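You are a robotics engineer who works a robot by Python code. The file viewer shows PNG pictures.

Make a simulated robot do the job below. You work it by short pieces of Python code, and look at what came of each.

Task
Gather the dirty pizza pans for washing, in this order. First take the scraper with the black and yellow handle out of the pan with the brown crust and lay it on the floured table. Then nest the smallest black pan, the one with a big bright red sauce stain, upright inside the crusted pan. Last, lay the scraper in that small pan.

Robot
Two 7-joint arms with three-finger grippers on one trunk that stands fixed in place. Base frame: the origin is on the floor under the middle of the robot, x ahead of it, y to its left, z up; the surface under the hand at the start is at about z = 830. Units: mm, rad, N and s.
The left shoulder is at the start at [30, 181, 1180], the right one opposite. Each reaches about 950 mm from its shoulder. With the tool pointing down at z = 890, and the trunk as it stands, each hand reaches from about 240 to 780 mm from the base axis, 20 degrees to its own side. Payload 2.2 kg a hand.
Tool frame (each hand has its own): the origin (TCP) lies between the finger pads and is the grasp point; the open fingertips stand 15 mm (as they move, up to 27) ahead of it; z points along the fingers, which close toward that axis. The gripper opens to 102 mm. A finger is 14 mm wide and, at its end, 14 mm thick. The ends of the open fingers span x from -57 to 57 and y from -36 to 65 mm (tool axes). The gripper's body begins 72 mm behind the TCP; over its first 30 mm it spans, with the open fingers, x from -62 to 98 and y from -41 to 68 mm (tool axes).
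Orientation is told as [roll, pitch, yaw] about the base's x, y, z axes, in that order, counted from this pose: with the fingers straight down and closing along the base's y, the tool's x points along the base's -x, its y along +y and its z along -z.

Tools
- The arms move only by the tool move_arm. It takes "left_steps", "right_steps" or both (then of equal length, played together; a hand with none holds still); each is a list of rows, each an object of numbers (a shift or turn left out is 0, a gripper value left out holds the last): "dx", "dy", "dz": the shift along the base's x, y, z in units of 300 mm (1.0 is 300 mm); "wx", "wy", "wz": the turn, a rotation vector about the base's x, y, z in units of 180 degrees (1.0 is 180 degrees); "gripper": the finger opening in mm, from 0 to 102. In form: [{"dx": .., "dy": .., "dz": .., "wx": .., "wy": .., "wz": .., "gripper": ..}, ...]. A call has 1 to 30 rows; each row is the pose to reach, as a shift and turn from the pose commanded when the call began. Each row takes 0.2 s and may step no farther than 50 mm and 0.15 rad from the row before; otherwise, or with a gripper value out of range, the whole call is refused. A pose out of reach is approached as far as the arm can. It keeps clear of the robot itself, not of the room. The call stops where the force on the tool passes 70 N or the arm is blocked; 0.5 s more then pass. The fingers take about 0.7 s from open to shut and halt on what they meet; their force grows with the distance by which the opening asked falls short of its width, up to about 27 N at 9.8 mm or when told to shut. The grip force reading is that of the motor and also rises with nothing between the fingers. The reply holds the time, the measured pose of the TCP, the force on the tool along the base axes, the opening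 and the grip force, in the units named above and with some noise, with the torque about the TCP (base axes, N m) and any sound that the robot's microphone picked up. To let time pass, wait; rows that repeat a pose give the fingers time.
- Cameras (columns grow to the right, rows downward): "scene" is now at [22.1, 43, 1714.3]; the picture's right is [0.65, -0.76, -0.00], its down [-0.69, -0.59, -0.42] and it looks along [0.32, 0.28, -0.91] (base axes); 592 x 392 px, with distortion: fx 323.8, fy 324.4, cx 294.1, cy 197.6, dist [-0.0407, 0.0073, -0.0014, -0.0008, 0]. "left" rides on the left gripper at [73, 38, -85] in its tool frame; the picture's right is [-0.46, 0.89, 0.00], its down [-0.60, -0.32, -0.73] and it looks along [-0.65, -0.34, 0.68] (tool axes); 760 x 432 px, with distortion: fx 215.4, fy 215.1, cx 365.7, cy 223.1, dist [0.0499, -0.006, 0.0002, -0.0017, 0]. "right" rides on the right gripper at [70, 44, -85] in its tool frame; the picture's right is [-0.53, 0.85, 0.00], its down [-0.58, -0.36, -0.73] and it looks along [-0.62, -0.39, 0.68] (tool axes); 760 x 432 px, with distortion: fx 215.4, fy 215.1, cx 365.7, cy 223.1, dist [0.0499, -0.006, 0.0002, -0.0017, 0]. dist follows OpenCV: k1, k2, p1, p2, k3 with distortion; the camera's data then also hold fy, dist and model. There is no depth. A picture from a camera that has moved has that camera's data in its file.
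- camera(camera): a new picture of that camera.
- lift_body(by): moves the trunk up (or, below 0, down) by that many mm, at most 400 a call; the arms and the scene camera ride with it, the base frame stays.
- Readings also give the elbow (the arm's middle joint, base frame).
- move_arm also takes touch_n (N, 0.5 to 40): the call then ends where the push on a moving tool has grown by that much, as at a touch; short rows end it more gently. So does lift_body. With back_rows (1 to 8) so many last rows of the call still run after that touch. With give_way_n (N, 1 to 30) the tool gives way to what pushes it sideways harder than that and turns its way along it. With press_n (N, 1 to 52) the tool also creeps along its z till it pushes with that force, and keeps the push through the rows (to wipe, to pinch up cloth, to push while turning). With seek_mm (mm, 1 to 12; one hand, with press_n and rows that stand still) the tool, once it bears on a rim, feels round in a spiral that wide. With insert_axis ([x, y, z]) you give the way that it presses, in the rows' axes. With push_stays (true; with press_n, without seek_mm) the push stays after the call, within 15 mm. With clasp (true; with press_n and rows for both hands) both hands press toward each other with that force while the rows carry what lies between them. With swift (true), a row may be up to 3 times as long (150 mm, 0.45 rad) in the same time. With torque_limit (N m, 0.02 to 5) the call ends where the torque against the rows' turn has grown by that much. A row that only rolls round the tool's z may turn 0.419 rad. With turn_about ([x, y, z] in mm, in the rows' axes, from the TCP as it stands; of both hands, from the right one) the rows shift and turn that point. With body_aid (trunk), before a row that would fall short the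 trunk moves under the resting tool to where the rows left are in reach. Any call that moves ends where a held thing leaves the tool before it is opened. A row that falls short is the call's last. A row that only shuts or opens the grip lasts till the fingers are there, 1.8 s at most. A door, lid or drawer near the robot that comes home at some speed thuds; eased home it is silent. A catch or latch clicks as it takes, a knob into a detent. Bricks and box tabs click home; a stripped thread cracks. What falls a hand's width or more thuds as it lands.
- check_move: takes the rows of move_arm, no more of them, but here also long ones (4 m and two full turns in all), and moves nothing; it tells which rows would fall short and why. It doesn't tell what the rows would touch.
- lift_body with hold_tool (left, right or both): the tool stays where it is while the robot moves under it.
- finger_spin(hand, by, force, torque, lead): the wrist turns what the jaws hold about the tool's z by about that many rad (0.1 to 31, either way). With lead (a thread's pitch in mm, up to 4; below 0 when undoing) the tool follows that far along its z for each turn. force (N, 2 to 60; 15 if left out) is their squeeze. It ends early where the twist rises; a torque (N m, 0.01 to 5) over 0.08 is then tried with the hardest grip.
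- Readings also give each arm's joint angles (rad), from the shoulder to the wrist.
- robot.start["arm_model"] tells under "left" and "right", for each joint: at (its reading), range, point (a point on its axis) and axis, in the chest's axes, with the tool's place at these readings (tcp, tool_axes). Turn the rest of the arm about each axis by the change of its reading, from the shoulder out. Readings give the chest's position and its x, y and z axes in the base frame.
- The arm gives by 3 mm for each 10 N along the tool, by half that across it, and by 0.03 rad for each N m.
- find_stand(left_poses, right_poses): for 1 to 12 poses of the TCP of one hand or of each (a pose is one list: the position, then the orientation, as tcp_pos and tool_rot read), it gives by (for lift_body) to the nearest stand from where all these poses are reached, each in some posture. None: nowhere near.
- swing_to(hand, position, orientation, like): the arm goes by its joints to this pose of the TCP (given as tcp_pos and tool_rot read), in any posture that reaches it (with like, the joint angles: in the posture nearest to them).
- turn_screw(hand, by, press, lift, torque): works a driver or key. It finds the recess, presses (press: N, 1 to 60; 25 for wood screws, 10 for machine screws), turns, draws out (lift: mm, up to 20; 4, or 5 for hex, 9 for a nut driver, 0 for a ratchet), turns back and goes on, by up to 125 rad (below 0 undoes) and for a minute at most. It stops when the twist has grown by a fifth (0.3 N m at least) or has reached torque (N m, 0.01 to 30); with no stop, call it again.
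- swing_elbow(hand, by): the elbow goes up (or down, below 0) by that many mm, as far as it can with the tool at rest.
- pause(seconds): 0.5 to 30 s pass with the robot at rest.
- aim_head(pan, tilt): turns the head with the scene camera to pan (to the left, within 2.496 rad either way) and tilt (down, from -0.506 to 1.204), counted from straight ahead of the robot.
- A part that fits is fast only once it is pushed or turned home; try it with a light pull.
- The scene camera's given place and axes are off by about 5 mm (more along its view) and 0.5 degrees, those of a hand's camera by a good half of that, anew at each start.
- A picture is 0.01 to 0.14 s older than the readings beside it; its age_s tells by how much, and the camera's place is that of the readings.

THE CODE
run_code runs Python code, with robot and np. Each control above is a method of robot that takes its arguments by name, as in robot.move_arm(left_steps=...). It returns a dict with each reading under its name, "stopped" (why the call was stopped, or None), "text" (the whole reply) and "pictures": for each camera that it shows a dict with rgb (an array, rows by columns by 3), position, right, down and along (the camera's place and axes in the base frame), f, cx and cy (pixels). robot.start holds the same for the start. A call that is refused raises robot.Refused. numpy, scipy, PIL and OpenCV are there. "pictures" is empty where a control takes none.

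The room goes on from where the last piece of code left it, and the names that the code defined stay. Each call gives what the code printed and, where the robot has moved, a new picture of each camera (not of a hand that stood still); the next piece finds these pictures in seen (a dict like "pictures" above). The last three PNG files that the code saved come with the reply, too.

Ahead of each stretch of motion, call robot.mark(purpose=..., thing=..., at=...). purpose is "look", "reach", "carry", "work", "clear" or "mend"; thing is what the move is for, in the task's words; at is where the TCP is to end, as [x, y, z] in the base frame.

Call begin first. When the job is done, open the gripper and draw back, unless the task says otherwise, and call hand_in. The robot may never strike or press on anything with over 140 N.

Request:
begin()

```text
The code runs in /workdir/runs/start0.
time_s: 0.0
left_tcp_pos: [456.0, 376.9, 1178.7]
left_tool_rot: [-0.002, 0.002, 0.002]
left_wrist_force: [0.6, -0.3, 0.3]
left_moment: [0.0, 0.0, -0.04]
left_opening: 100.0
left_gripper_force: 0.1
left_joint angles: [0.237, 0.094, 0.122, 1.691, -0.37, 1.173, -0.103]
left_elbow: [120.3, 324.0, 1507.9]
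right_tcp_pos: [538.9, 40.9, 1202.8]
right_tool_rot: [0.002, 0.0, 0.001]
right_wrist_force: [0.4, -1.0, -0.3]
right_moment: [0.01, 0.0, -0.01]
right_opening: 99.6
right_gripper_force: 0.0
right_joint angles: [-0.525, 0.611, 0.072, 1.323, -0.311, 1.326, 0.63]
right_elbow: [252.4, -155.2, 1481.6]
trunk travel left (down, up): [-264.0, 276.0]
chest position: [3.1, 2.7, 1178.7]
chest axes: [[1.0, 0.0002, -0.0029], [-0.0002, 1.0, -0.0013], [0.0029, 0.0013, 1.0]]
head pan, tilt: [0.712, 1.133]
at 0 s; pictures: scene, right, left
```

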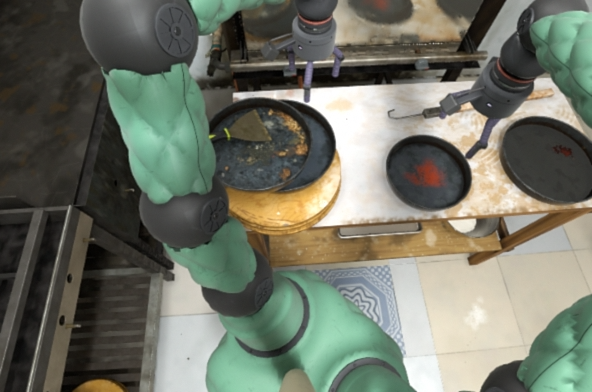

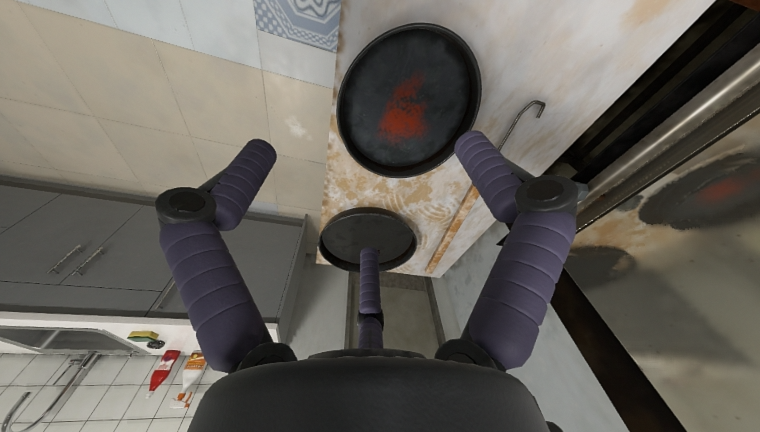

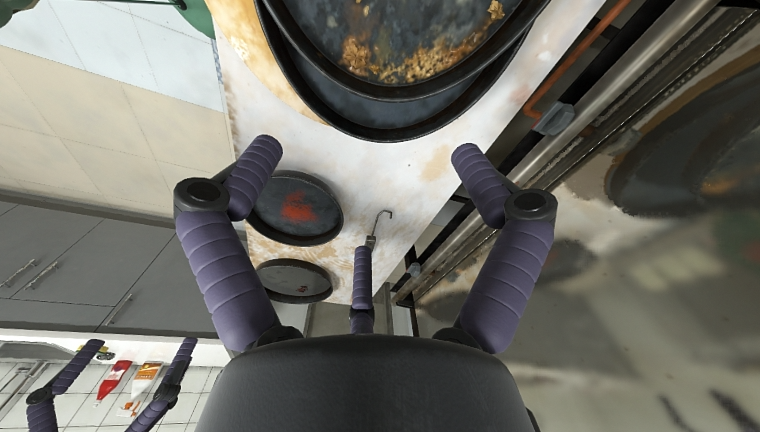

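```python
import cv2, json
from PIL import Image
S=robot.start
print(S.keys())
for k,p in S['pictures'].items():
    print(k,{a:(b if a!='rgb' else b.shape) for a,b in p.items()})
print(S['arm_model'])
def crop(p,box,s,name):
    im=Image.fromarray(p['rgb']).crop(box)
    im=im.resize((int(im.width*s),int(im.height*s)),Image.BICUBIC); im.save(name)
P0=S['pictures']
crop(P0['scene'],(180,60,400,260),5,'a.png')
crop(P0['scene'],(340,60,592,260),5,'b.png')
crop(P0['left'],(200,0,600,320),3,'c.png')
```

```text
dict_keys(['stopped', 'text', 'time_s', 'left_tcp_pos', 'left_tool_rot', 'left_wrist_force', 'left_moment', 'left_opening', 'left_gripper_force', 'left_joint angles', 'left_elbow', 'right_tcp_pos', 'right_tool_rot', 'right_wrist_force', 'right_moment', 'right_opening', 'right_gripper_force', 'right_joint angles', 'right_elbow', 'trunk travel left (down, up)', 'chest position', 'chest axes', 'head pan, tilt', 'pictures', 'arm_model'])
scene {'position': array([  22.1,   43. , 1714.3]), 'right': array([ 0.6532, -0.7572, -0.0009]), 'down': array([-0.6867, -0.592 , -0.4218]), 'along': array([ 0.3189,  0.2762, -0.9067]), 'f': 323.8, 'cx': 294.1, 'cy': 197.6, 'fy': 324.4, 'dist': array([-0.0407,  0.0073, -0.0014, -0.0008,  0.    ]), 'model': 'radial', 'age_s': 0.07, 'rgb': (392, 592, 3)}
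right {'position': array([ 469.6,   86. , 1286.8]), 'right': array([ 0.5342,  0.8453, -0.001 ]), 'down': array([ 0.5786, -0.3647,  0.7296]), 'along': array([ 0.6164, -0.3903, -0.6839]), 'f': 215.4, 'cx': 365.7, 'cy': 223.1, 'fy': 215.1, 'dist': array([ 0.0499, -0.006 ,  0.0002, -0.0017,  0.    ]), 'model': 'radial', 'age_s': 0.077, 'rgb': (432, 760, 3)}
left {'position': array([ 383.3,  413.4, 1263.7]), 'right': array([ 0.4645,  0.8856, -0.0016]), 'down': array([ 0.6052, -0.3161,  0.7306]), 'along': array([ 0.6466, -0.3403, -0.6828]), 'f': 215.4, 'cx': 365.7, 'cy': 223.1, 'fy': 215.1, 'dist': array([ 0.0499, -0.006 ,  0.0002, -0.0017,  0.    ]), 'model': 'radial', 'age_s': 0.104, 'rgb': (432, 760, 3)}
{'left': {'at': [0.23702, 0.09512, 0.1213, 1.69105, -0.36984, 1.17251, -0.10315], 'range': [[-2.25147, 2.25147], [-1.46608, 2.05949], [-0.45379, 1.65806], [0.03491, 2.56563], [-2.86234, 2.86234], [-2.00713, 2.00713], [-3.00197, 3.00197]], 'point': [[27.0, 122.4, -155.8], [26.6, 179.7, 1.7], [43.4, 247.3, 175.4], [118.1, 324.0, 333.6], [231.8, 349.6, 324.0], [447.7, 372.0, 233.9], [448.0, 372.1, 163.9]], 'axis': [[-0.0027, 0.3416, 0.9398], [-0.2338, 0.9136, -0.3328], [-0.2338, 0.9136, -0.3328], [-0.2338, 0.9136, -0.3328], [-0.9186, -0.0954, 0.3834], [-0.1028, 0.9947, 0.0012], [-0.0047, -0.0017, 1.0]], 'slides': [False, False, False, False, False, False, False], 'tcp': [448.7, 372.4, 5.4], 'tool_axes': [[-1.0, 0.0002, -0.0047], [0.0002, 1.0, 0.0017], [0.0047, 0.0017, -1.0]]}, 'right': {'at': [-0.52604, 0.61087, 0.07156, 1.32366, -0.31084, 1.32662, 0.63041], 'range': [[-2.25147, 2.25147], [-1.46608, 2.05949], [-0.45379, 1.65806], [0.03491, 2.56563], [-2.86234, 2.86234], [-2.00713, 2.00713], [-3.00197, 3.00197]], 'point': [[27.0, -125.2, -156.1], [26.6, -182.8, 1.2], [119.0, -185.0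, 164.0], [246.2, -157.2, 303.7], [346.8, -98.2, 312.7], [531.2, 36.4, 257.0], [531.5, 36.5, 187.0]], 'axis': [[0.0027, 0.3442, -0.9389], [-0.5029, 0.812, 0.2962], [-0.5029, 0.812, 0.2962], [-0.5029, 0.812, 0.2962], [0.7849, 0.5726, -0.237], [-0.5896, 0.8077, -0.001], [0.0046, 0.0021, -1.0]], 'slides': [False, False, False, False, False, False, False], 'tcp': [532.3, 36.9, 28.5], 'tool_axes': [[-1.0, -0.0001, -0.0046], [-0.0001, 1.0, 0.0021], [0.0046, 0.0021, -1.0]]}}
at 0 s; pictures: a.png, b.png, c.png
```

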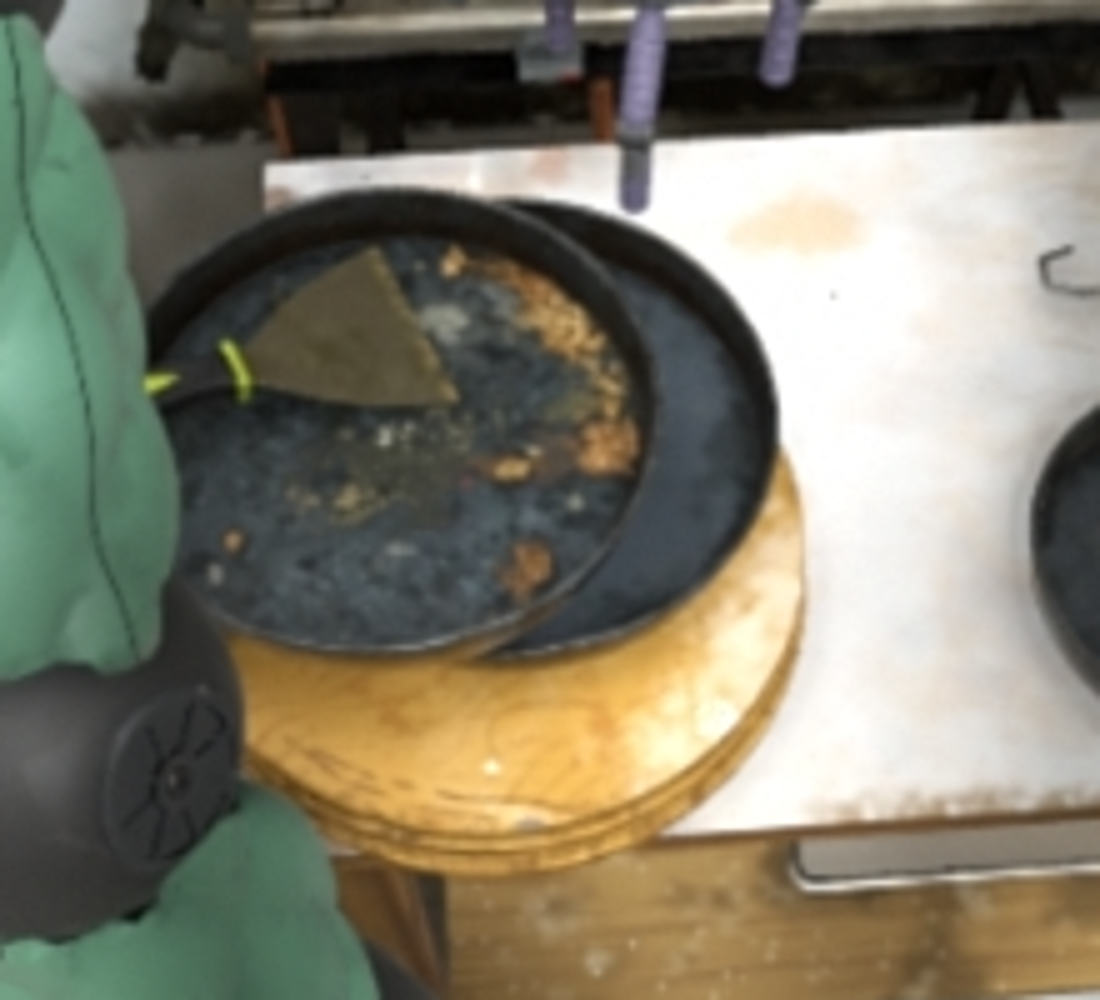

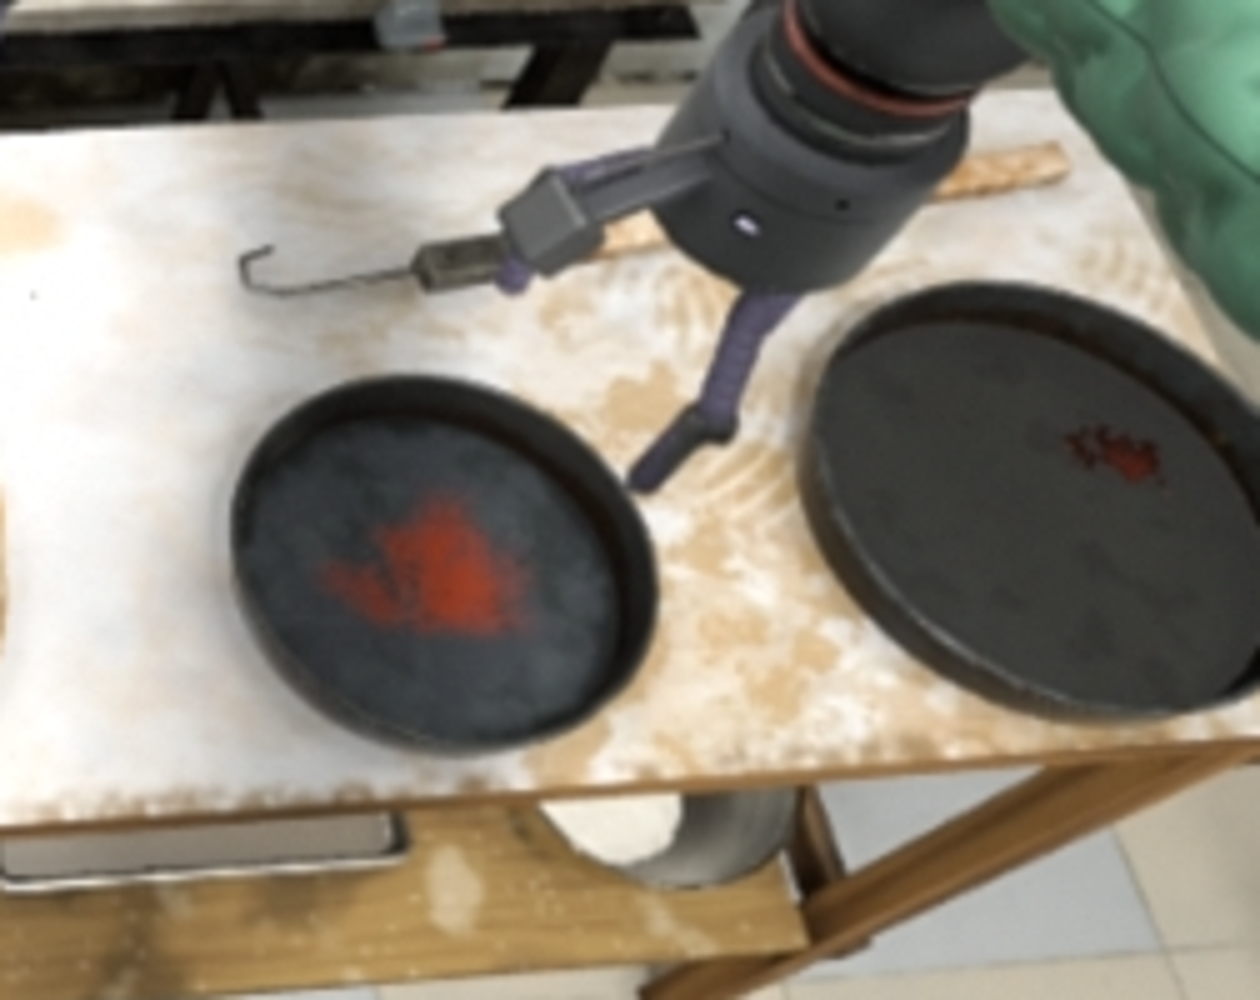

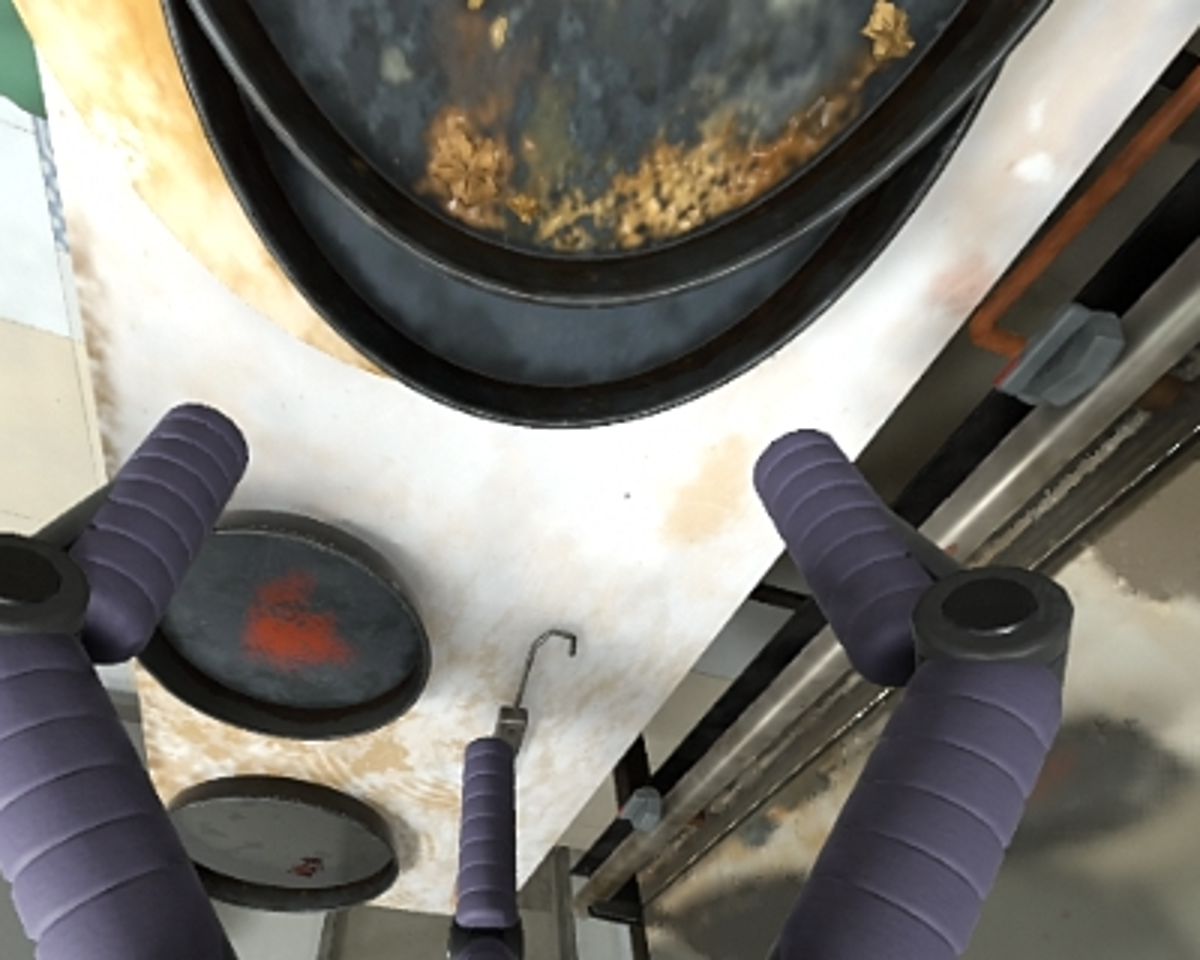

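```python
from scipy.spatial.transform import Rotation as Rot
from scipy.optimize import least_squares
np.set_printoptions(precision=2,suppress=True,linewidth=150)
def K(p): return np.array([[p['f'],0,p['cx']],[0,p.get('fy',p['f']),p['cy']],[0,0,1.]])
def Rc(p):
    M=np.array([p['right'],p['down'],p['along']],float); U,_,V=np.linalg.svd(M); return U@V
def ray(p,uv):
    uv=np.array(uv,float).reshape(-1,1,2)
    n=cv2.undistortPointsIter(uv,K(p),np.array(p['dist'],float),None,None,(3,100,1e-9)).reshape(-1,2)
    d=np.c_[n,np.ones(len(n))]@Rc(p); return d/np.linalg.norm(d,axis=1)[:,None]
def onz(p,uv,z):
    d=ray(p,uv); o=np.array(p['position'],float); return o+d*((z-o[2])/d[:,2])[:,None]
def proj(p,X):
    X=(np.array(X,float).reshape(-1,3)-p['position'])@Rc(p).T
    return cv2.projectPoints(X,np.zeros(3),np.zeros(3),K(p),np.array(p['dist'],float))[0].reshape(-1,2)
def tri(obs):
    A=np.zeros((3,3));b=np.zeros(3);L=[]
    for p,uv in obs:
        d=ray(p,uv)[0];M=np.eye(3)-np.outer(d,d);A+=M;b+=M@p['position'];L.append((M,p['position']))
    X=np.linalg.solve(A,b);return X,np.array([np.linalg.norm(M@(X-o)) for M,o in L])
def uc(pts,box,s): return (np.array(pts,float)+0.5)/s-0.5+np.array(box[:2])
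a=lambda *q: uc(q,(180,60),5); b=lambda *q: uc(q,(340,60),5); c=lambda *q: uc(q,(200,0),3)
sc,lc,rc=P0['scene'],P0['left'],P0['right']
print('dot',tri([(sc,a(833,295)),(lc,c(627,495))]))
print('hook tip',tri([(sc,b(270,248)),(lc,c(573,655)),(rc,(541,117))]))
print('crumb',tri([(sc,a(454,261)),(lc,c(888,32))]))
print('crust',tri([(sc,a(607,447)),(lc,c(465,165))]))
print('crumb2',tri([(sc,a(575,501)),(lc,c(395,65))]))
print('crumb3',tri([(sc,a(534,452)),(lc,c(499,32))]))
def ortho(p,z,xr,yr,s,name=None):
    # image up = +x, left=+y
    xs=np.arange(xr[1],xr[0],-1/s); ys=np.arange(yr[1],yr[0],-1/s)
    Y,X=np.meshgrid(ys,xs); W=np.c_[X.ravel(),Y.ravel(),np.full(X.size,z)]
    Xc=(W-p['position'])@Rc(p).T
    x=Xc[:,0]/Xc[:,2];y=Xc[:,1]/Xc[:,2];r2=x*x+y*y;k1,k2,p1,p2,k3=p['dist']
    f=1+k1*r2+k2*r2*r2
    u=p['f']*(x*f+2*p1*x*y+p2*(r2+2*x*x))+p['cx'];v=p['fy']*(y*f+p1*(r2+2*y*y)+2*p2*x*y)+p['cy']
    u[(Xc[:,2]<=0)|(r2>5)]=-10
    im=cv2.remap(p['rgb'],u.reshape(X.shape).astype('f4'),v.reshape(X.shape).astype('f4'),cv2.INTER_CUBIC)
    for gx in range(int(np.ceil(xr[0]/50))*50,xr[1],50):
        r=int((xr[1]-gx)*s);cv2.putText(im,str(gx),(0,r),0,0.4,(255,0,255),1)
        for gy in range(int(np.ceil(yr[0]/50))*50,yr[1],50):
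            cc=int((yr[1]-gy)*s);cv2.drawMarker(im,(cc,r),(255,0,255),0,6,1);cv2.putText(im,str(gy),(cc,10),0,0.4,(255,0,255),1)
    if name: Image.fromarray(im).save(name)
    return im
ortho(sc,830,(0,1100),(-600,800),0.9,'a.png')
crop(rc,(300,0,580,290),4,'b.png')
```

```text
dot (array([674.15, 373.42, 823.89]), array([3.03, 3.03]))
hook tip (array([796.89, 273.36, 844.85]), array([7.33, 2.93, 5.11]))
crumb (array([467.72, 525.85, 930.73]), array([1.54, 1.54]))
crust (array([430.19, 372.49, 920.28]), array([2.37, 2.37]))
crumb2 (array([392.05, 363.48, 917.94]), array([1.77, 1.77]))
crumb3 (array([402.35, 403.25, 917.46]), array([1.26, 1.26]))
at 0 s; pictures: a.png, b.png
```

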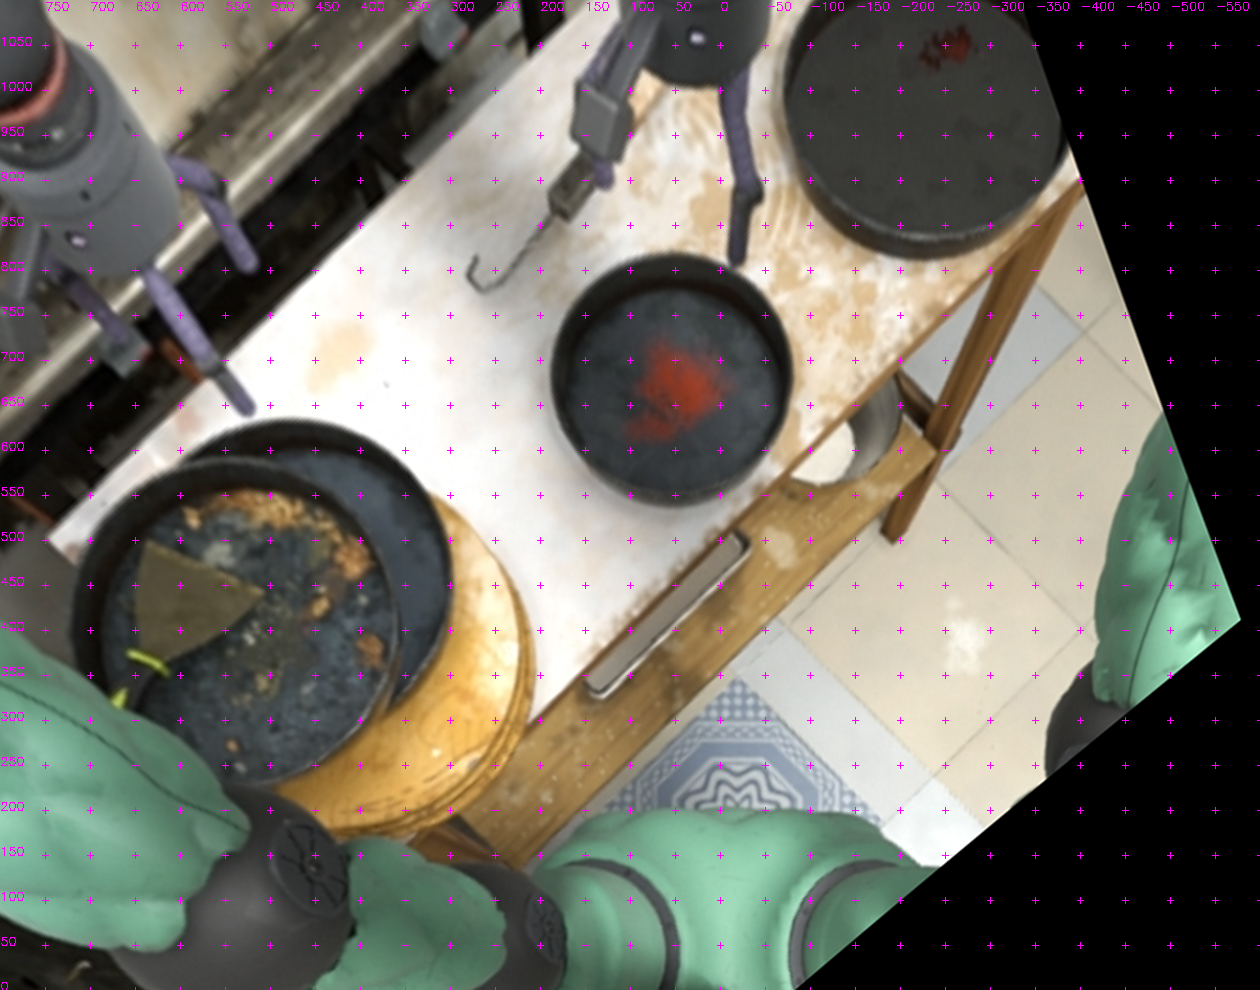

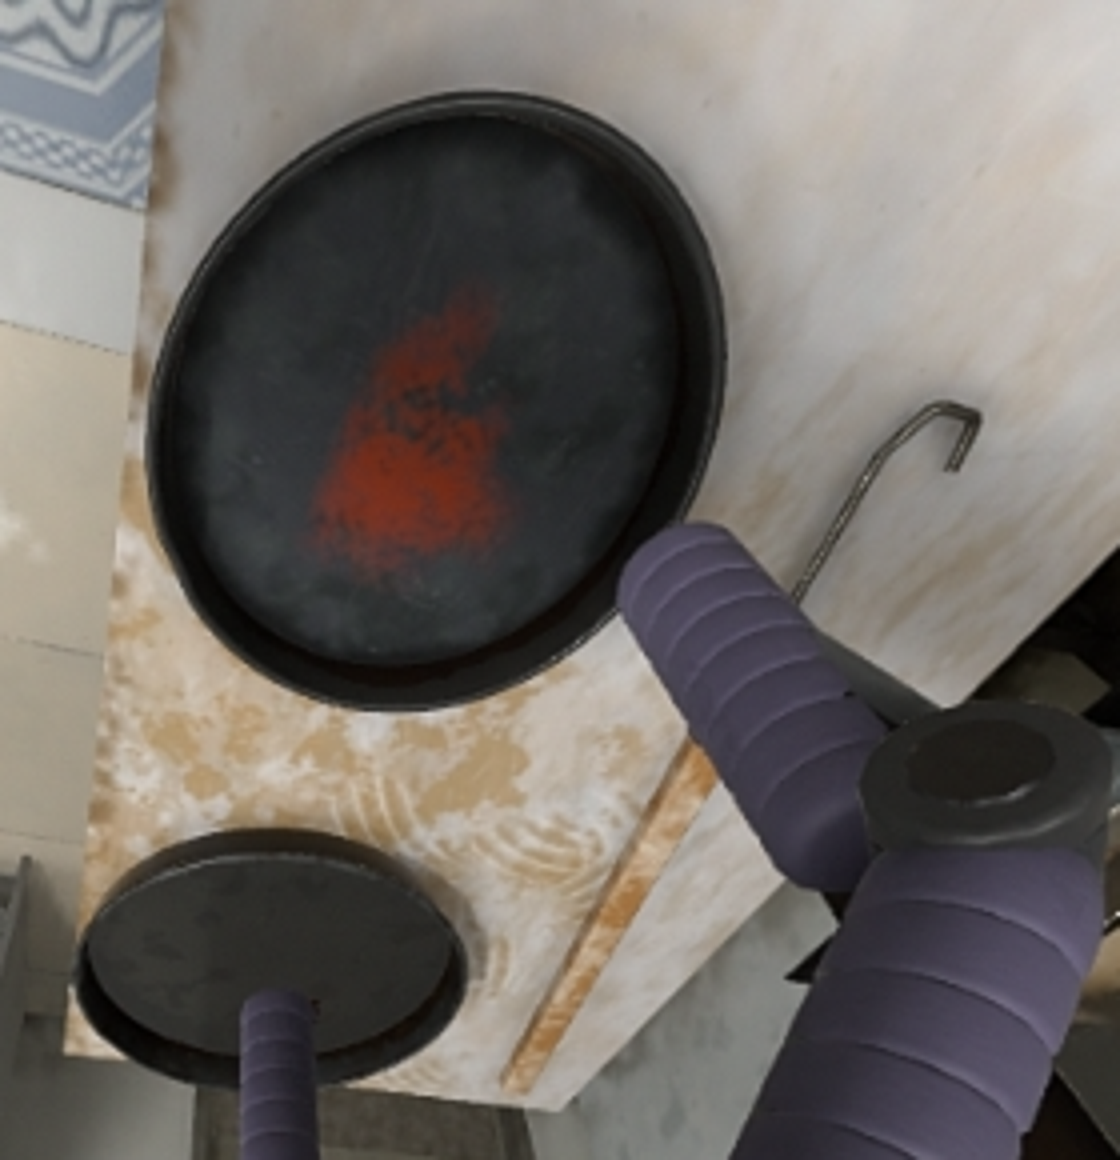

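```python
r_=lambda *q: uc(q,(300,0),4)
def fitcirc(obs,x0,tilt=False):
    def res(x):
        out=[]
        n=np.array([x[4],x[5],1.]) if tilt else np.array([0,0,1.])
        for p,uv in obs:
            d=ray(p,uv);o=p['position'];t=((x[:3]-o)@n)/(d@n);X=o+d*t[:,None]
            out+=list(np.linalg.norm(X-x[:3],axis=1)-x[3])
        return np.array(out)
    r=least_squares(res,np.array(list(x0)+([0,0] if tilt else []),float));return r.x,r.fun
small_obs=[(sc,b((232,530),(255,460),(310,402),(410,373),(500,392),(580,442),(640,520),(658,590),(635,665),(560,727),(470,745),(380,725),(300,668),(250,595))),
 (rc,r_((490,90),(600,117),(685,200),(725,330),(710,460),(560,658),(480,698),(390,711),(290,688),(200,615),(150,490),(155,380),(210,245),(290,158),(390,105))),
 (lc,c((260,511),(330,531),(390,575),(430,660),(400,718),(325,740),(240,725),(170,685)))]
print(fitcirc(small_obs,[660,60,860,130]))
print(fitcirc(small_obs[1:],[660,60,860,130]))
cr_obs=[(sc,a((160,310),(220,243),(300,202),(400,186),(500,203),(580,247),(635,315),(657,400),(645,485),(595,565),(520,620),(430,650),(340,655),(250,636))),
 (lc,c((200,30),(260,115),(340,195),(430,260),(520,298),(600,306),(700,288),(800,240),(900,170),(1000,60)))]
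print(fitcirc(cr_obs,[360,480,950,160]))
print(fitcirc(cr_obs,[360,480,950,160],True))
lo_obs=[(sc,a((540,199),(620,217),(700,262),(755,330),(779,410),(765,500),(705,585),(620,638),(520,660))),
 (lc,c((170,30),(205,140),(270,260),(350,350),(450,408),(560,429),(680,402),(790,337),(890,240),(970,125)))]
print(fitcirc(lo_obs,[400,430,920,160]))
# floors
print('small floor',fitcirc([(sc,b((280,450),(350,418),(440,420),(520,455),(590,520),(620,600),(605,680))),(rc,r_((670,330),(660,470),(600,560),(520,630),(400,665),(300,645),(215,570),(182,450))),(lc,c((180,655),(240,692),(320,709),(390,695),(420,655)))],[660,60,835,120]))
print('crust floor',fitcirc([(sc,a((200,315),(280,258),(400,236),(490,248),(570,295),(620,365),(637,440))),(lc,c((270,30),(340,130),(430,205),(510,245),(600,253),(700,232),(800,168),(890,95),(950,25)))],[360,480,918,150]))
ortho(sc,925,(150,650),(250,750),2.2,'a.png')
```

```text
(array([655.25,  58.8 , 859.95, 130.54]), array([ -8.59, -10.49,  -5.82,   2.31,   4.42,   5.23,   6.61,   7.02,   2.9 ,  -1.46,  -2.92,  -5.16,  -9.78, -11.24,   4.79,   5.12,   3.82,
         1.86,   0.59,  -3.56,  -3.6 ,  -4.49,  -4.17,  -1.93,   0.66,   1.79,   3.91,   4.79,   4.78,  11.45,   8.86,   1.23,  -4.  ,   0.97,
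         1.81,  -2.71,  -4.99]))
(array([651.39,  61.21, 859.66, 131.48]), array([-0.73, -0.1 , -0.58, -1.06, -0.51, -0.97, -0.11, -0.68, -0.97, -0.43, -0.17, -0.67, -0.15, -0.15, -0.63,  5.75,  3.51, -3.  , -4.74,  3.37,
        5.75,  0.76, -3.52]))
(array([354.42, 473.59, 950.21, 157.01]), array([-7.01, -0.57,  2.7 ,  4.45,  4.3 ,  3.4 ,  1.22, -0.64,  0.42,  1.52,  1.35,  0.71,  0.71,  1.7 ,  1.12,  0.27, -2.42, -3.4 , -2.6 , -2.43,
       -1.92, -1.64,  0.37, -1.61]))
(array([353.12, 468.44, 954.51, 151.65,  -0.07,  -0.04]), array([-1.81,  0.7 ,  0.4 , -0.03,  0.26,  1.52,  1.81,  1.27,  1.86,  1.26, -0.52, -1.8 , -1.04,  2.11,  2.05,  0.84, -2.07, -2.98, -1.95, -1.56,
       -0.85, -0.49,  1.4 , -0.39]))
(array([415.18, 436.73, 910.04, 162.45]), array([ 3.81,  3.74,  3.66,  2.06,  1.46,  1.03,  0.8 ,  0.77,  0.34, -2.23, -0.19,  0.56,  0.33, -2.29, -3.07, -4.51, -3.59, -1.7 , -0.97]))
small floor (array([657.72,  57.5 , 827.82, 120.14]), array([-0.75,  0.98,  2.54,  3.15,  6.67,  7.55,  7.14,  0.87,  2.79, -3.13, -4.78, -7.42, -6.53, -3.35, -2.16,  1.35, -2.29, -2.09,  1.88, -2.43]))
crust floor (array([353.78, 472.72, 929.67, 142.17]), array([-0.58,  1.06, -0.92,  1.56,  1.09,  0.94,  3.26, -0.56,  0.12, -1.39, -0.72, -1.69, -0.66, -2.38,  0.42,  0.46]))
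at 0 s; pictures: a.png
```

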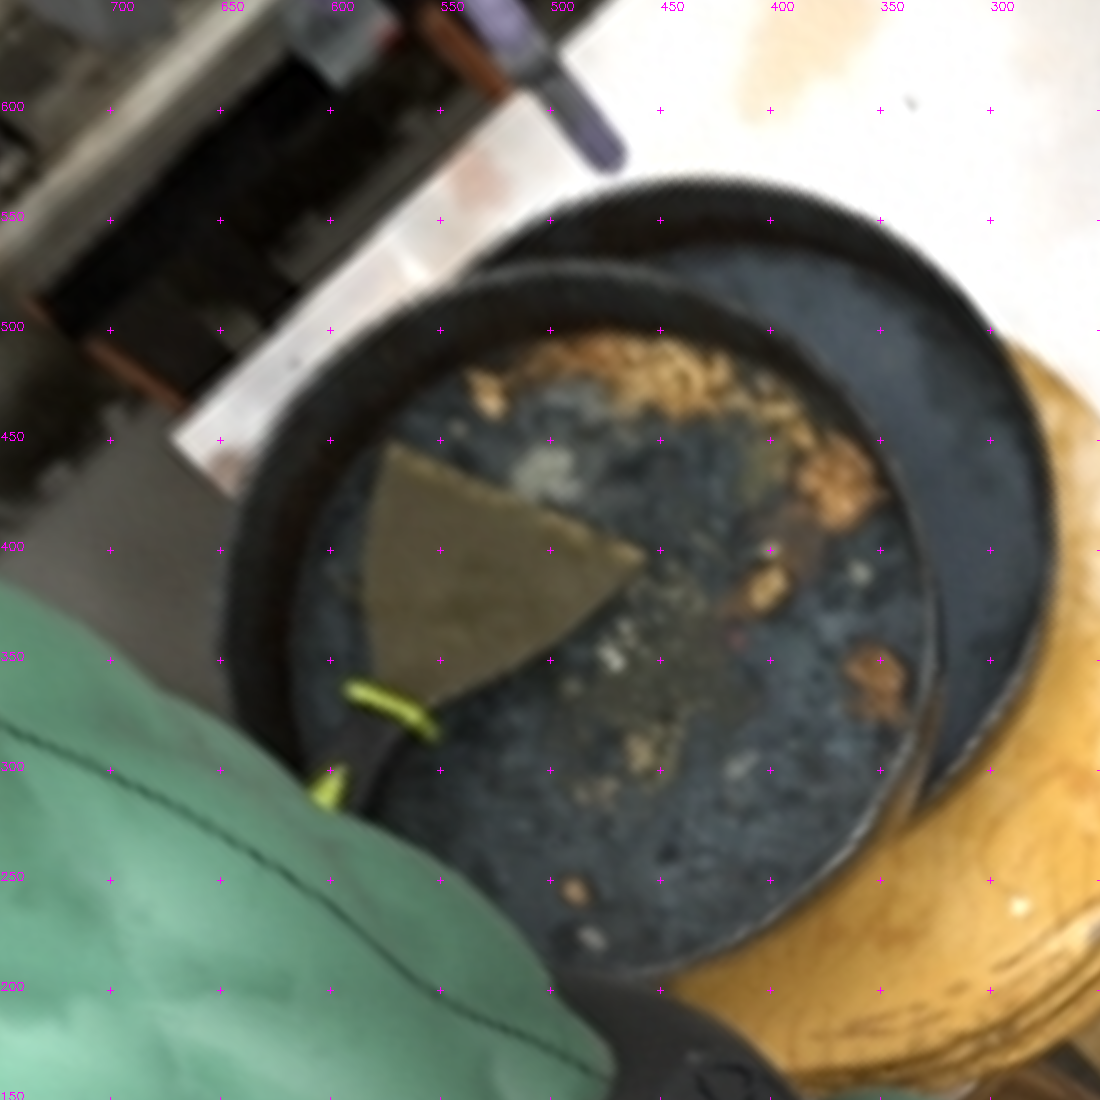

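```python
from scipy.interpolate import PchipInterpolator
R0=Rot.from_matrix(np.diag([-1.,1,-1]))
def E(r=0,p=0,y=0): return Rot.from_euler('xyz',[r,p,y])
cmd={h:[np.array(S[h+'_tcp_pos'],float),E(*S[h+'_tool_rot']),100.] for h in('left','right')}
last=S
def row(h,p,R,g=None):
    d=(np.array(p)-cmd[h][0])/300;w=(R*cmd[h][1].inv()).as_rotvec()/np.pi
    r=dict(dx=d[0],dy=d[1],dz=d[2],wx=w[0],wy=w[1],wz=w[2])
    if g is not None:r['gripper']=g
    return {k:float(v) for k,v in r.items()}
def ease(n,a=0.25):
    t=(np.arange(n*50)+.5)/(n*50);v=np.minimum(1,np.minimum(t,1-t)/a+0.08);s=np.cumsum(v);return (s/s[-1])[49::50]
def path(h,wps,step=40,ang=0.12,n=None):
    # wps: (pos,Rot,grip or None); smooth path from the commanded pose
    p0,Q0,g0=cmd[h];V=[np.r_[p0,0,0,0,g0]];useg=any(w[2] is not None for w in wps)
    for p,R,g in wps: V.append(np.r_[p,(R*Q0.inv()).as_rotvec(),V[-1][6] if g is None else g])
    V=np.array(V);dl=np.maximum(np.linalg.norm(np.diff(V[:,:3],axis=0),axis=1)/step,np.linalg.norm(np.diff(V[:,3:6],axis=0),axis=1)/ang)+1e-3
    s=np.r_[0,np.cumsum(dl)];f=PchipInterpolator(s/s[-1],V)
    m=n or max(2,int(np.ceil(s[-1])))
    while True:
        W=f(ease(m));D=np.diff(np.vstack([V[0],W]),axis=0)
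        if n or (np.linalg.norm(D[:,:3],axis=1).max()<=min(step*1.15,49) and np.linalg.norm(D[:,3:6],axis=1).max()<=min(ang*1.15,.147)):break
        m+=1
    return [(w[:3],Rot.from_rotvec(w[3:6])*Q0,float(np.clip(w[6],0,102)) if useg else None) for w in W]
def show(r,hs=('left','right')):
    print('t',r['time_s'],'stopped',r['stopped'],[ (k,r[k]) for k in r if 'sound' in k or 'mean' in k])
    for h in hs: print(h,*[f"{k}={r[h+'_'+k]}" for k in('tcp_pos','tool_rot','wrist_force','moment','opening','gripper_force','joint angles')])
def args(pl): return {h+'_steps':[row(h,*w) for w in ws] for h,ws in pl.items()}
def go(pl,**kw):
    global last
    r=robot.move_arm(**args(pl),**kw);last=r
    for h,ws in pl.items():
        gs=[w[2] for w in ws if w[2] is not None];g=gs[-1] if gs else cmd[h][2]
        cmd[h]=[np.array(ws[-1][0]),ws[-1][1],g] if not r['stopped'] else [np.array(r[h+'_tcp_pos'],float),E(*r[h+'_tool_rot']),g]
    show(r,pl.keys());return r
pl={'left':path('left',[([272,585,1075],E(y=-0.52),80)])}
ck=robot.check_move(**args(pl));print(len(pl['left']),ck['text'])
```

```text
9 every row is in reach
at 0 s; pictures: scene
```

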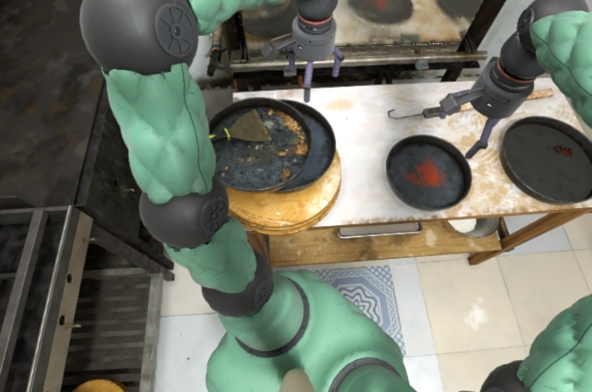

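```python
robot.mark(purpose='reach',thing='scraper with the black and yellow handle',at=[272,585,1075])
r=go(pl);print(r['text'])
```

```text
t 2.5 stopped None []
left tcp_pos=[271.5, 583.1, 1075.0] tool_rot=[0.002, -0.002, -0.521] wrist_force=[0.0, -0.1, -0.2] moment=[-0.01, 0.02, 0.02] opening=78.1 gripper_force=0.1 joint angles=[0.949, 0.028, 0.159, 1.808, -0.26, 0.869, -1.33]
time_s: 2.5
left_tcp_pos: [271.5, 583.1, 1075.0]
left_tool_rot: [0.002, -0.002, -0.521]
left_wrist_force: [0.0, -0.1, -0.2]
left_moment: [-0.01, 0.02, 0.02]
left_opening: 78.1
left_gripper_force: 0.1
left_joint angles: [0.949, 0.028, 0.159, 1.808, -0.26, 0.869, -1.33]
left_elbow: [75.1, 363.7, 1500.6]
right_tcp_pos: [538.7, 40.7, 1202.6]
right_tool_rot: [0.0, 0.0, 0.001]
right_wrist_force: [0.0, -0.6, -0.1]
right_moment: [-0.02, 0.03, 0.0]
right_opening: 99.6
right_gripper_force: 0.1
right_joint angles: [-0.524, 0.611, 0.072, 1.323, -0.311, 1.328, 0.628]
right_elbow: [252.4, -155.2, 1481.6]
left joints allow a turn about the tool's z of: [1.571, -4.189]
trunk travel left (down, up): [-264.0, 276.0]
chest position: [2.2, 1.3, 1179.2]
chest axes: [[1.0, 0.0001, -0.0025], [-0.0001, 1.0, -0.0018], [0.0025, 0.0018, 1.0]]
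head pan, tilt: [0.712, 1.133]
at 3 s; pictures: scene, left
```

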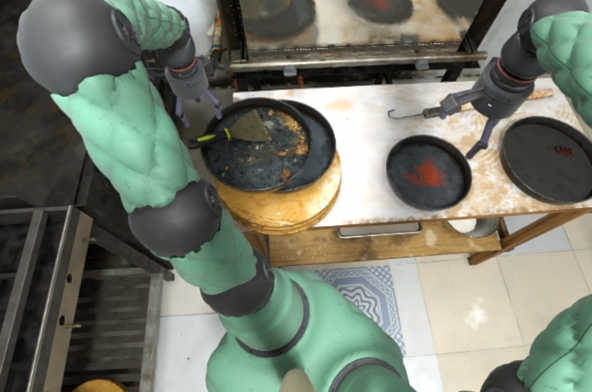

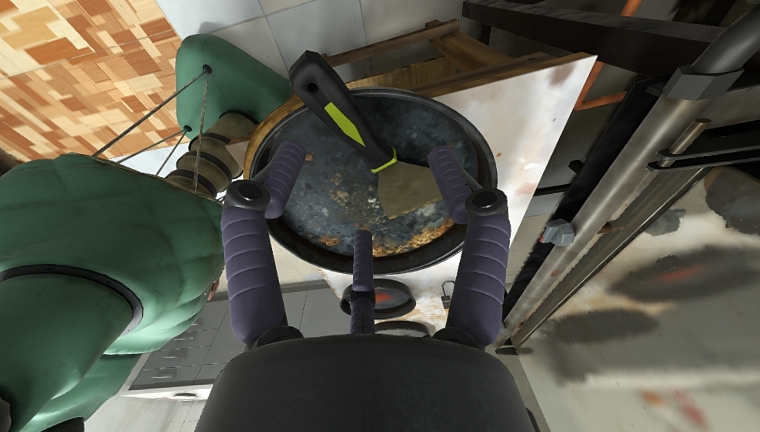

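```python
P1=dict(seen)
crop(P1['scene'],(175,90,295,200),9,'a.png')
crop(P1['left'],(230,30,510,290),4.5,'b.png')
```

```text
at 3 s; pictures: a.png, b.png
```

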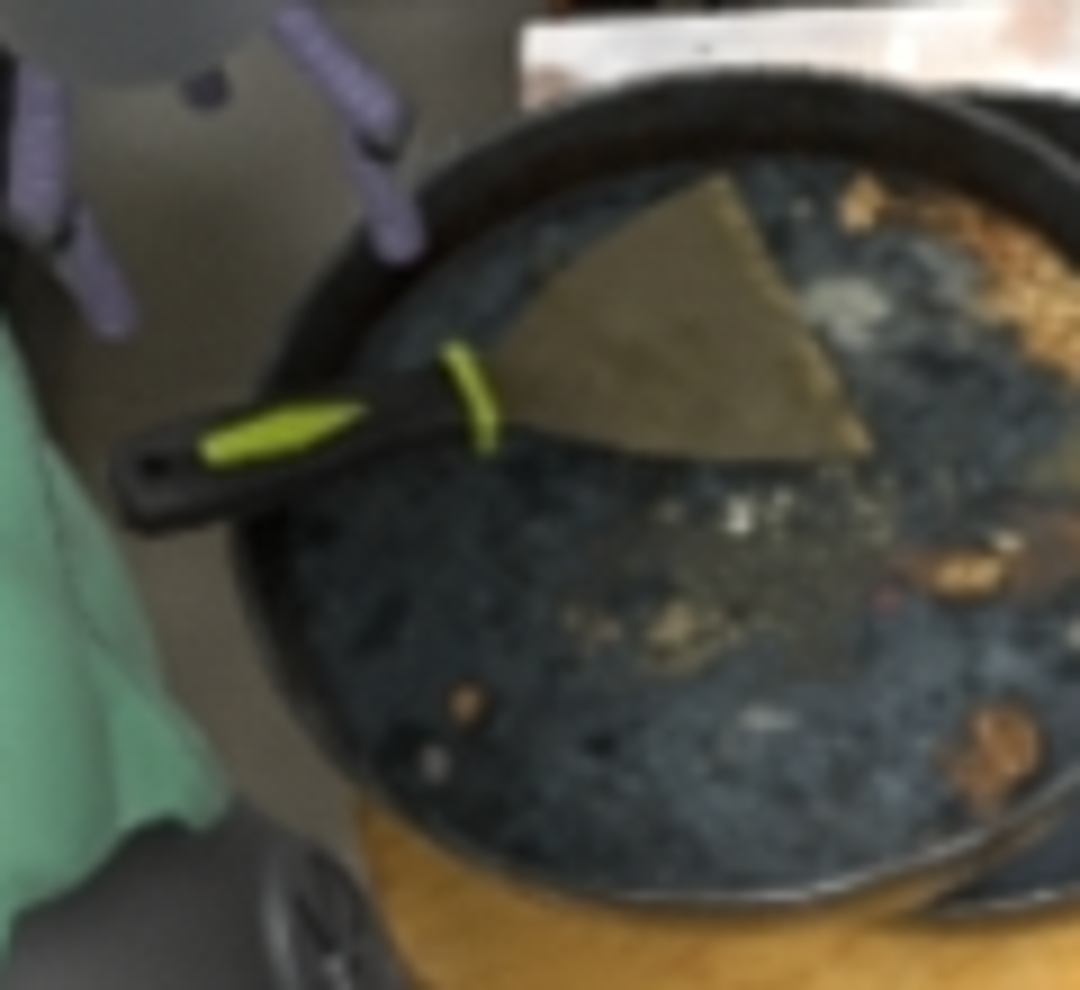

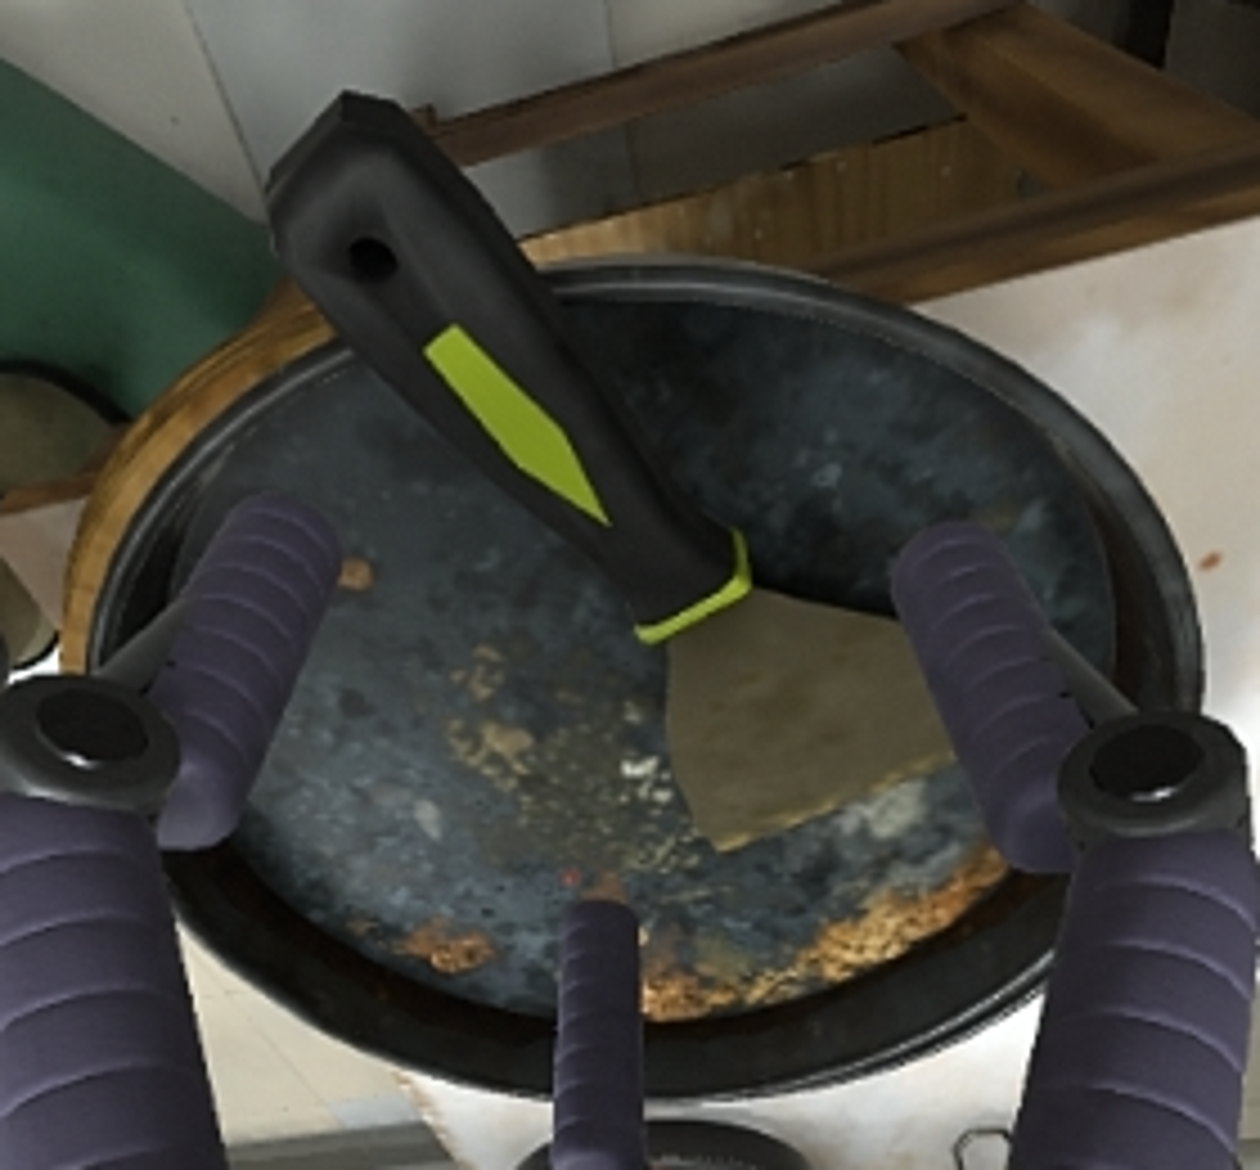

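```python
a1=lambda *q: uc(q,(175,90),9); l1=lambda *q: uc(q,(230,30),4.5)
s1,lc1=P1['scene'],P1['left']
print(s1['position'],lc1['position'])
pts={'inlay_tip':[(s1,a1(370,409)),(lc1,l1(610,527))],
'inlay_back':[(s1,a1(203,454)),(lc1,l1(440,337))],
'hole':[(s1,a1(155,467)),(lc1,l1(371,259))],
'collar_top':[(s1,a1(478,392)),(lc1,l1(697,609))],
'bladeR':[(s1,a1(873,456)),(lc1,l1(718,852))],
'crumbA':[(s1,a1(466,703)),(lc1,l1(356,574))],
'white':[(s1,a1(738,515)),(lc1,l1(637,768))],
'red':[(s1,a1(886,598)),(lc1,l1(570,877))],
'grey':[(s1,a1(765,718)),(lc1,l1(428,818))],
'brown':[(s1,a1(1003,745)),(lc1,l1(452,950))],
'greybig':[(s1,a1(848,310)),(lc1,l1(890,815))],
'corner':[(s1,a1(522,25)),(lc1,(597.5,55))],
'dot':[(sc,a(833,295)),(lc,c(627,495))],
'hook':[(sc,b(272,248)),(lc,c(573,655)),(rc,r_(953,470))],
'crumb':[(sc,a(454,261)),(lc,c(888,32))],
'crust':[(sc,a(607,447)),(lc,c(465,165))],
'crumb2':[(sc,a(575,501)),(lc,c(395,65))],
'crumb3':[(sc,a(534,452)),(lc,c(499,32))]}
for k,o in pts.items(): print(k,*tri(o))
cr_obs2=cr_obs+[(lc1,l1((600,266),(720,267),(850,291),(980,346),(1090,425),(1170,545),(1200,670),(300,365),(200,445),(120,560),(92,650),(200,950),(300,1025),(420,1075),(520,1095),(700,1092),(820,1062),(950,1002)))]
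# joint adjustment with mount errors
cams={id(sc):0,id(s1):0,id(lc):1,id(lc1):1,id(rc):2}
def adj(p,e):
    R=Rc(p);q=dict(p);q['position']=p['position']+e[:3]@R
    R2=Rot.from_rotvec(e[3:]).as_matrix()@R;q['right'],q['down'],q['along']=R2;return q
def circ_res(p,uv,x):
    n=np.array([x[4],x[5],1.]);d=ray(p,uv);o=p['position'];t=((x[:3]-o)@n)/(d@n);X=o+d*t[:,None]
    v=X-x[:3];v/=np.linalg.norm(v,axis=1)[:,None];Y=x[:3]+v*x[3];T=np.cross(n,v)
    u=proj(p,Y);tt=proj(p,Y+T)-u;tt/=np.linalg.norm(tt,axis=1)[:,None];e=np.array(uv)-u
    return e[:,0]*tt[:,1]-e[:,1]*tt[:,0]
def bundle(pts,circs):
    ks=list(pts);cs=list(circs)
    x0=np.r_[np.zeros(18),np.concatenate([tri(pts[k])[0] for k in ks]),np.concatenate([circs[k][1] for k in cs])]
    sig=np.r_[3,3,5,[.006]*3,1.8,1.8,3,[.0035]*3,1.8,1.8,3,[.0035]*3]
    def res(x):
        e=x[:18].reshape(3,6);out=list(x[:18]/sig);cache={}
        def A(p):
            if id(p) not in cache: cache[id(p)]=adj(p,e[cams[id(p)]])
            return cache[id(p)]
        for i,k in enumerate(ks):
            for p,uv in pts[k]: out+=list((proj(A(p),x[18+3*i:21+3*i])[0]-np.ravel(uv))/0.6)
        o=18+3*len(ks)
        for i,k in enumerate(cs):
            y=x[o+6*i:o+6*i+6]
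            for p,uv in circs[k][0]: out+=list(circ_res(A(p),uv,y)/1.0)
            out+=list(y[4:]/circs[k][2])
        return np.array(out)
    r=least_squares(res,x0,x_scale='jac',loss='soft_l1');x=r.x;o=18+3*len(ks)
    print('rms',np.sqrt(np.mean(r.fun**2)))
    return x[:18].reshape(3,6),{k:x[18+3*i:21+3*i] for i,k in enumerate(ks)},{k:x[o+6*i:o+6*i+6] for i,k in enumerate(cs)}
circs={'small':(small_obs,[653,60,860,130,0,0],1e-4),'crust':(cr_obs2,[354,473,950,157,0,0],0.2),'low':(lo_obs,[415,436,910,160,0,0],1e-4)}
ce,X,C=bundle(pts,circs)
print(ce[:,:3],np.degrees(ce[:,3:]))
for k in X:print(k,X[k])
for k in C:print(k,C[k][:4],C[k][4:]*100)
```

```text
[  21.4   43.9 1714.3] [ 227.2  653.3 1160.4]
inlay_tip [285.46 566.04 963.3 ] [2.92 2.92]
inlay_back [237.41 584.93 975.61] [1.86 1.86]
hole [223.44 590.38 978.88] [2.17 2.17]
collar_top [318.1  553.78 949.76] [2.19 2.19]
bladeR [399.15 459.57 914.29] [2.17 2.17]
crumbA [246.02 494.82 914.47] [1.95 1.95]
white [352.45 477.36 914.4 ] [2.9 2.9]
red [360.58 419.21 914.75] [2.71 2.71]
grey [302.96 418.75 914.54] [2.77 2.77]
brown [343.57 355.04 914.6 ] [3.74 3.74]
greybig [438.57 506.6  913.69] [1.49 1.49]
corner [504.77 753.83 820.62] [2.6 2.6]
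dot [674.15 373.42 823.89] [3.03 3.03]
hook [799.61 272.08 840.8 ] [7.2  2.41 5.02]
crumb [467.72 525.85 930.73] [1.54 1.54]
crust [430.19 372.49 920.28] [2.37 2.37]
crumb2 [392.05 363.48 917.94] [1.77 1.77]
crumb3 [402.35 403.25 917.46] [1.26 1.26]
rms 0.7304746630386931
[[-0.99  0.45  0.43]
 [-0.08 -0.06 -4.53]
 [ 0.21  0.27  5.44]] [[ 0.11  0.34 -0.03]
 [ 0.01  0.    0.04]
 [ 0.05  0.02 -0.05]]
inlay_tip [281.13 568.55 964.64]
inlay_back [233.76 587.31 976.46]
hole [219.39 592.85 979.43]
collar_top [314.19 556.35 951.76]
bladeR [394.74 462.52 916.9 ]
crumbA [242.23 497.08 916.03]
white [347.96 480.07 916.54]
red [356.2  421.99 917.  ]
grey [298.71 421.27 916.54]
brown [338.88 357.68 916.55]
greybig [433.99 509.78 917.07]
corner [496.19 753.92 827.76]
dot [666.55 375.51 828.39]
hook [800.76 273.25 836.56]
crumb [466.17 531.8  923.72]
crust [425.71 374.8  919.98]
crumb2 [387.73 365.48 917.74]
crumb3 [398.56 405.33 916.29]
small [653.61  59.16 859.79 129.64] [-0.  0.]
crust [350.4  477.1  948.92 159.08] [2.14 0.62]
low [409.62 438.69 912.14 162.57] [-0. -0.]
at 3 s; pictures: none, as the robot has not moved
```

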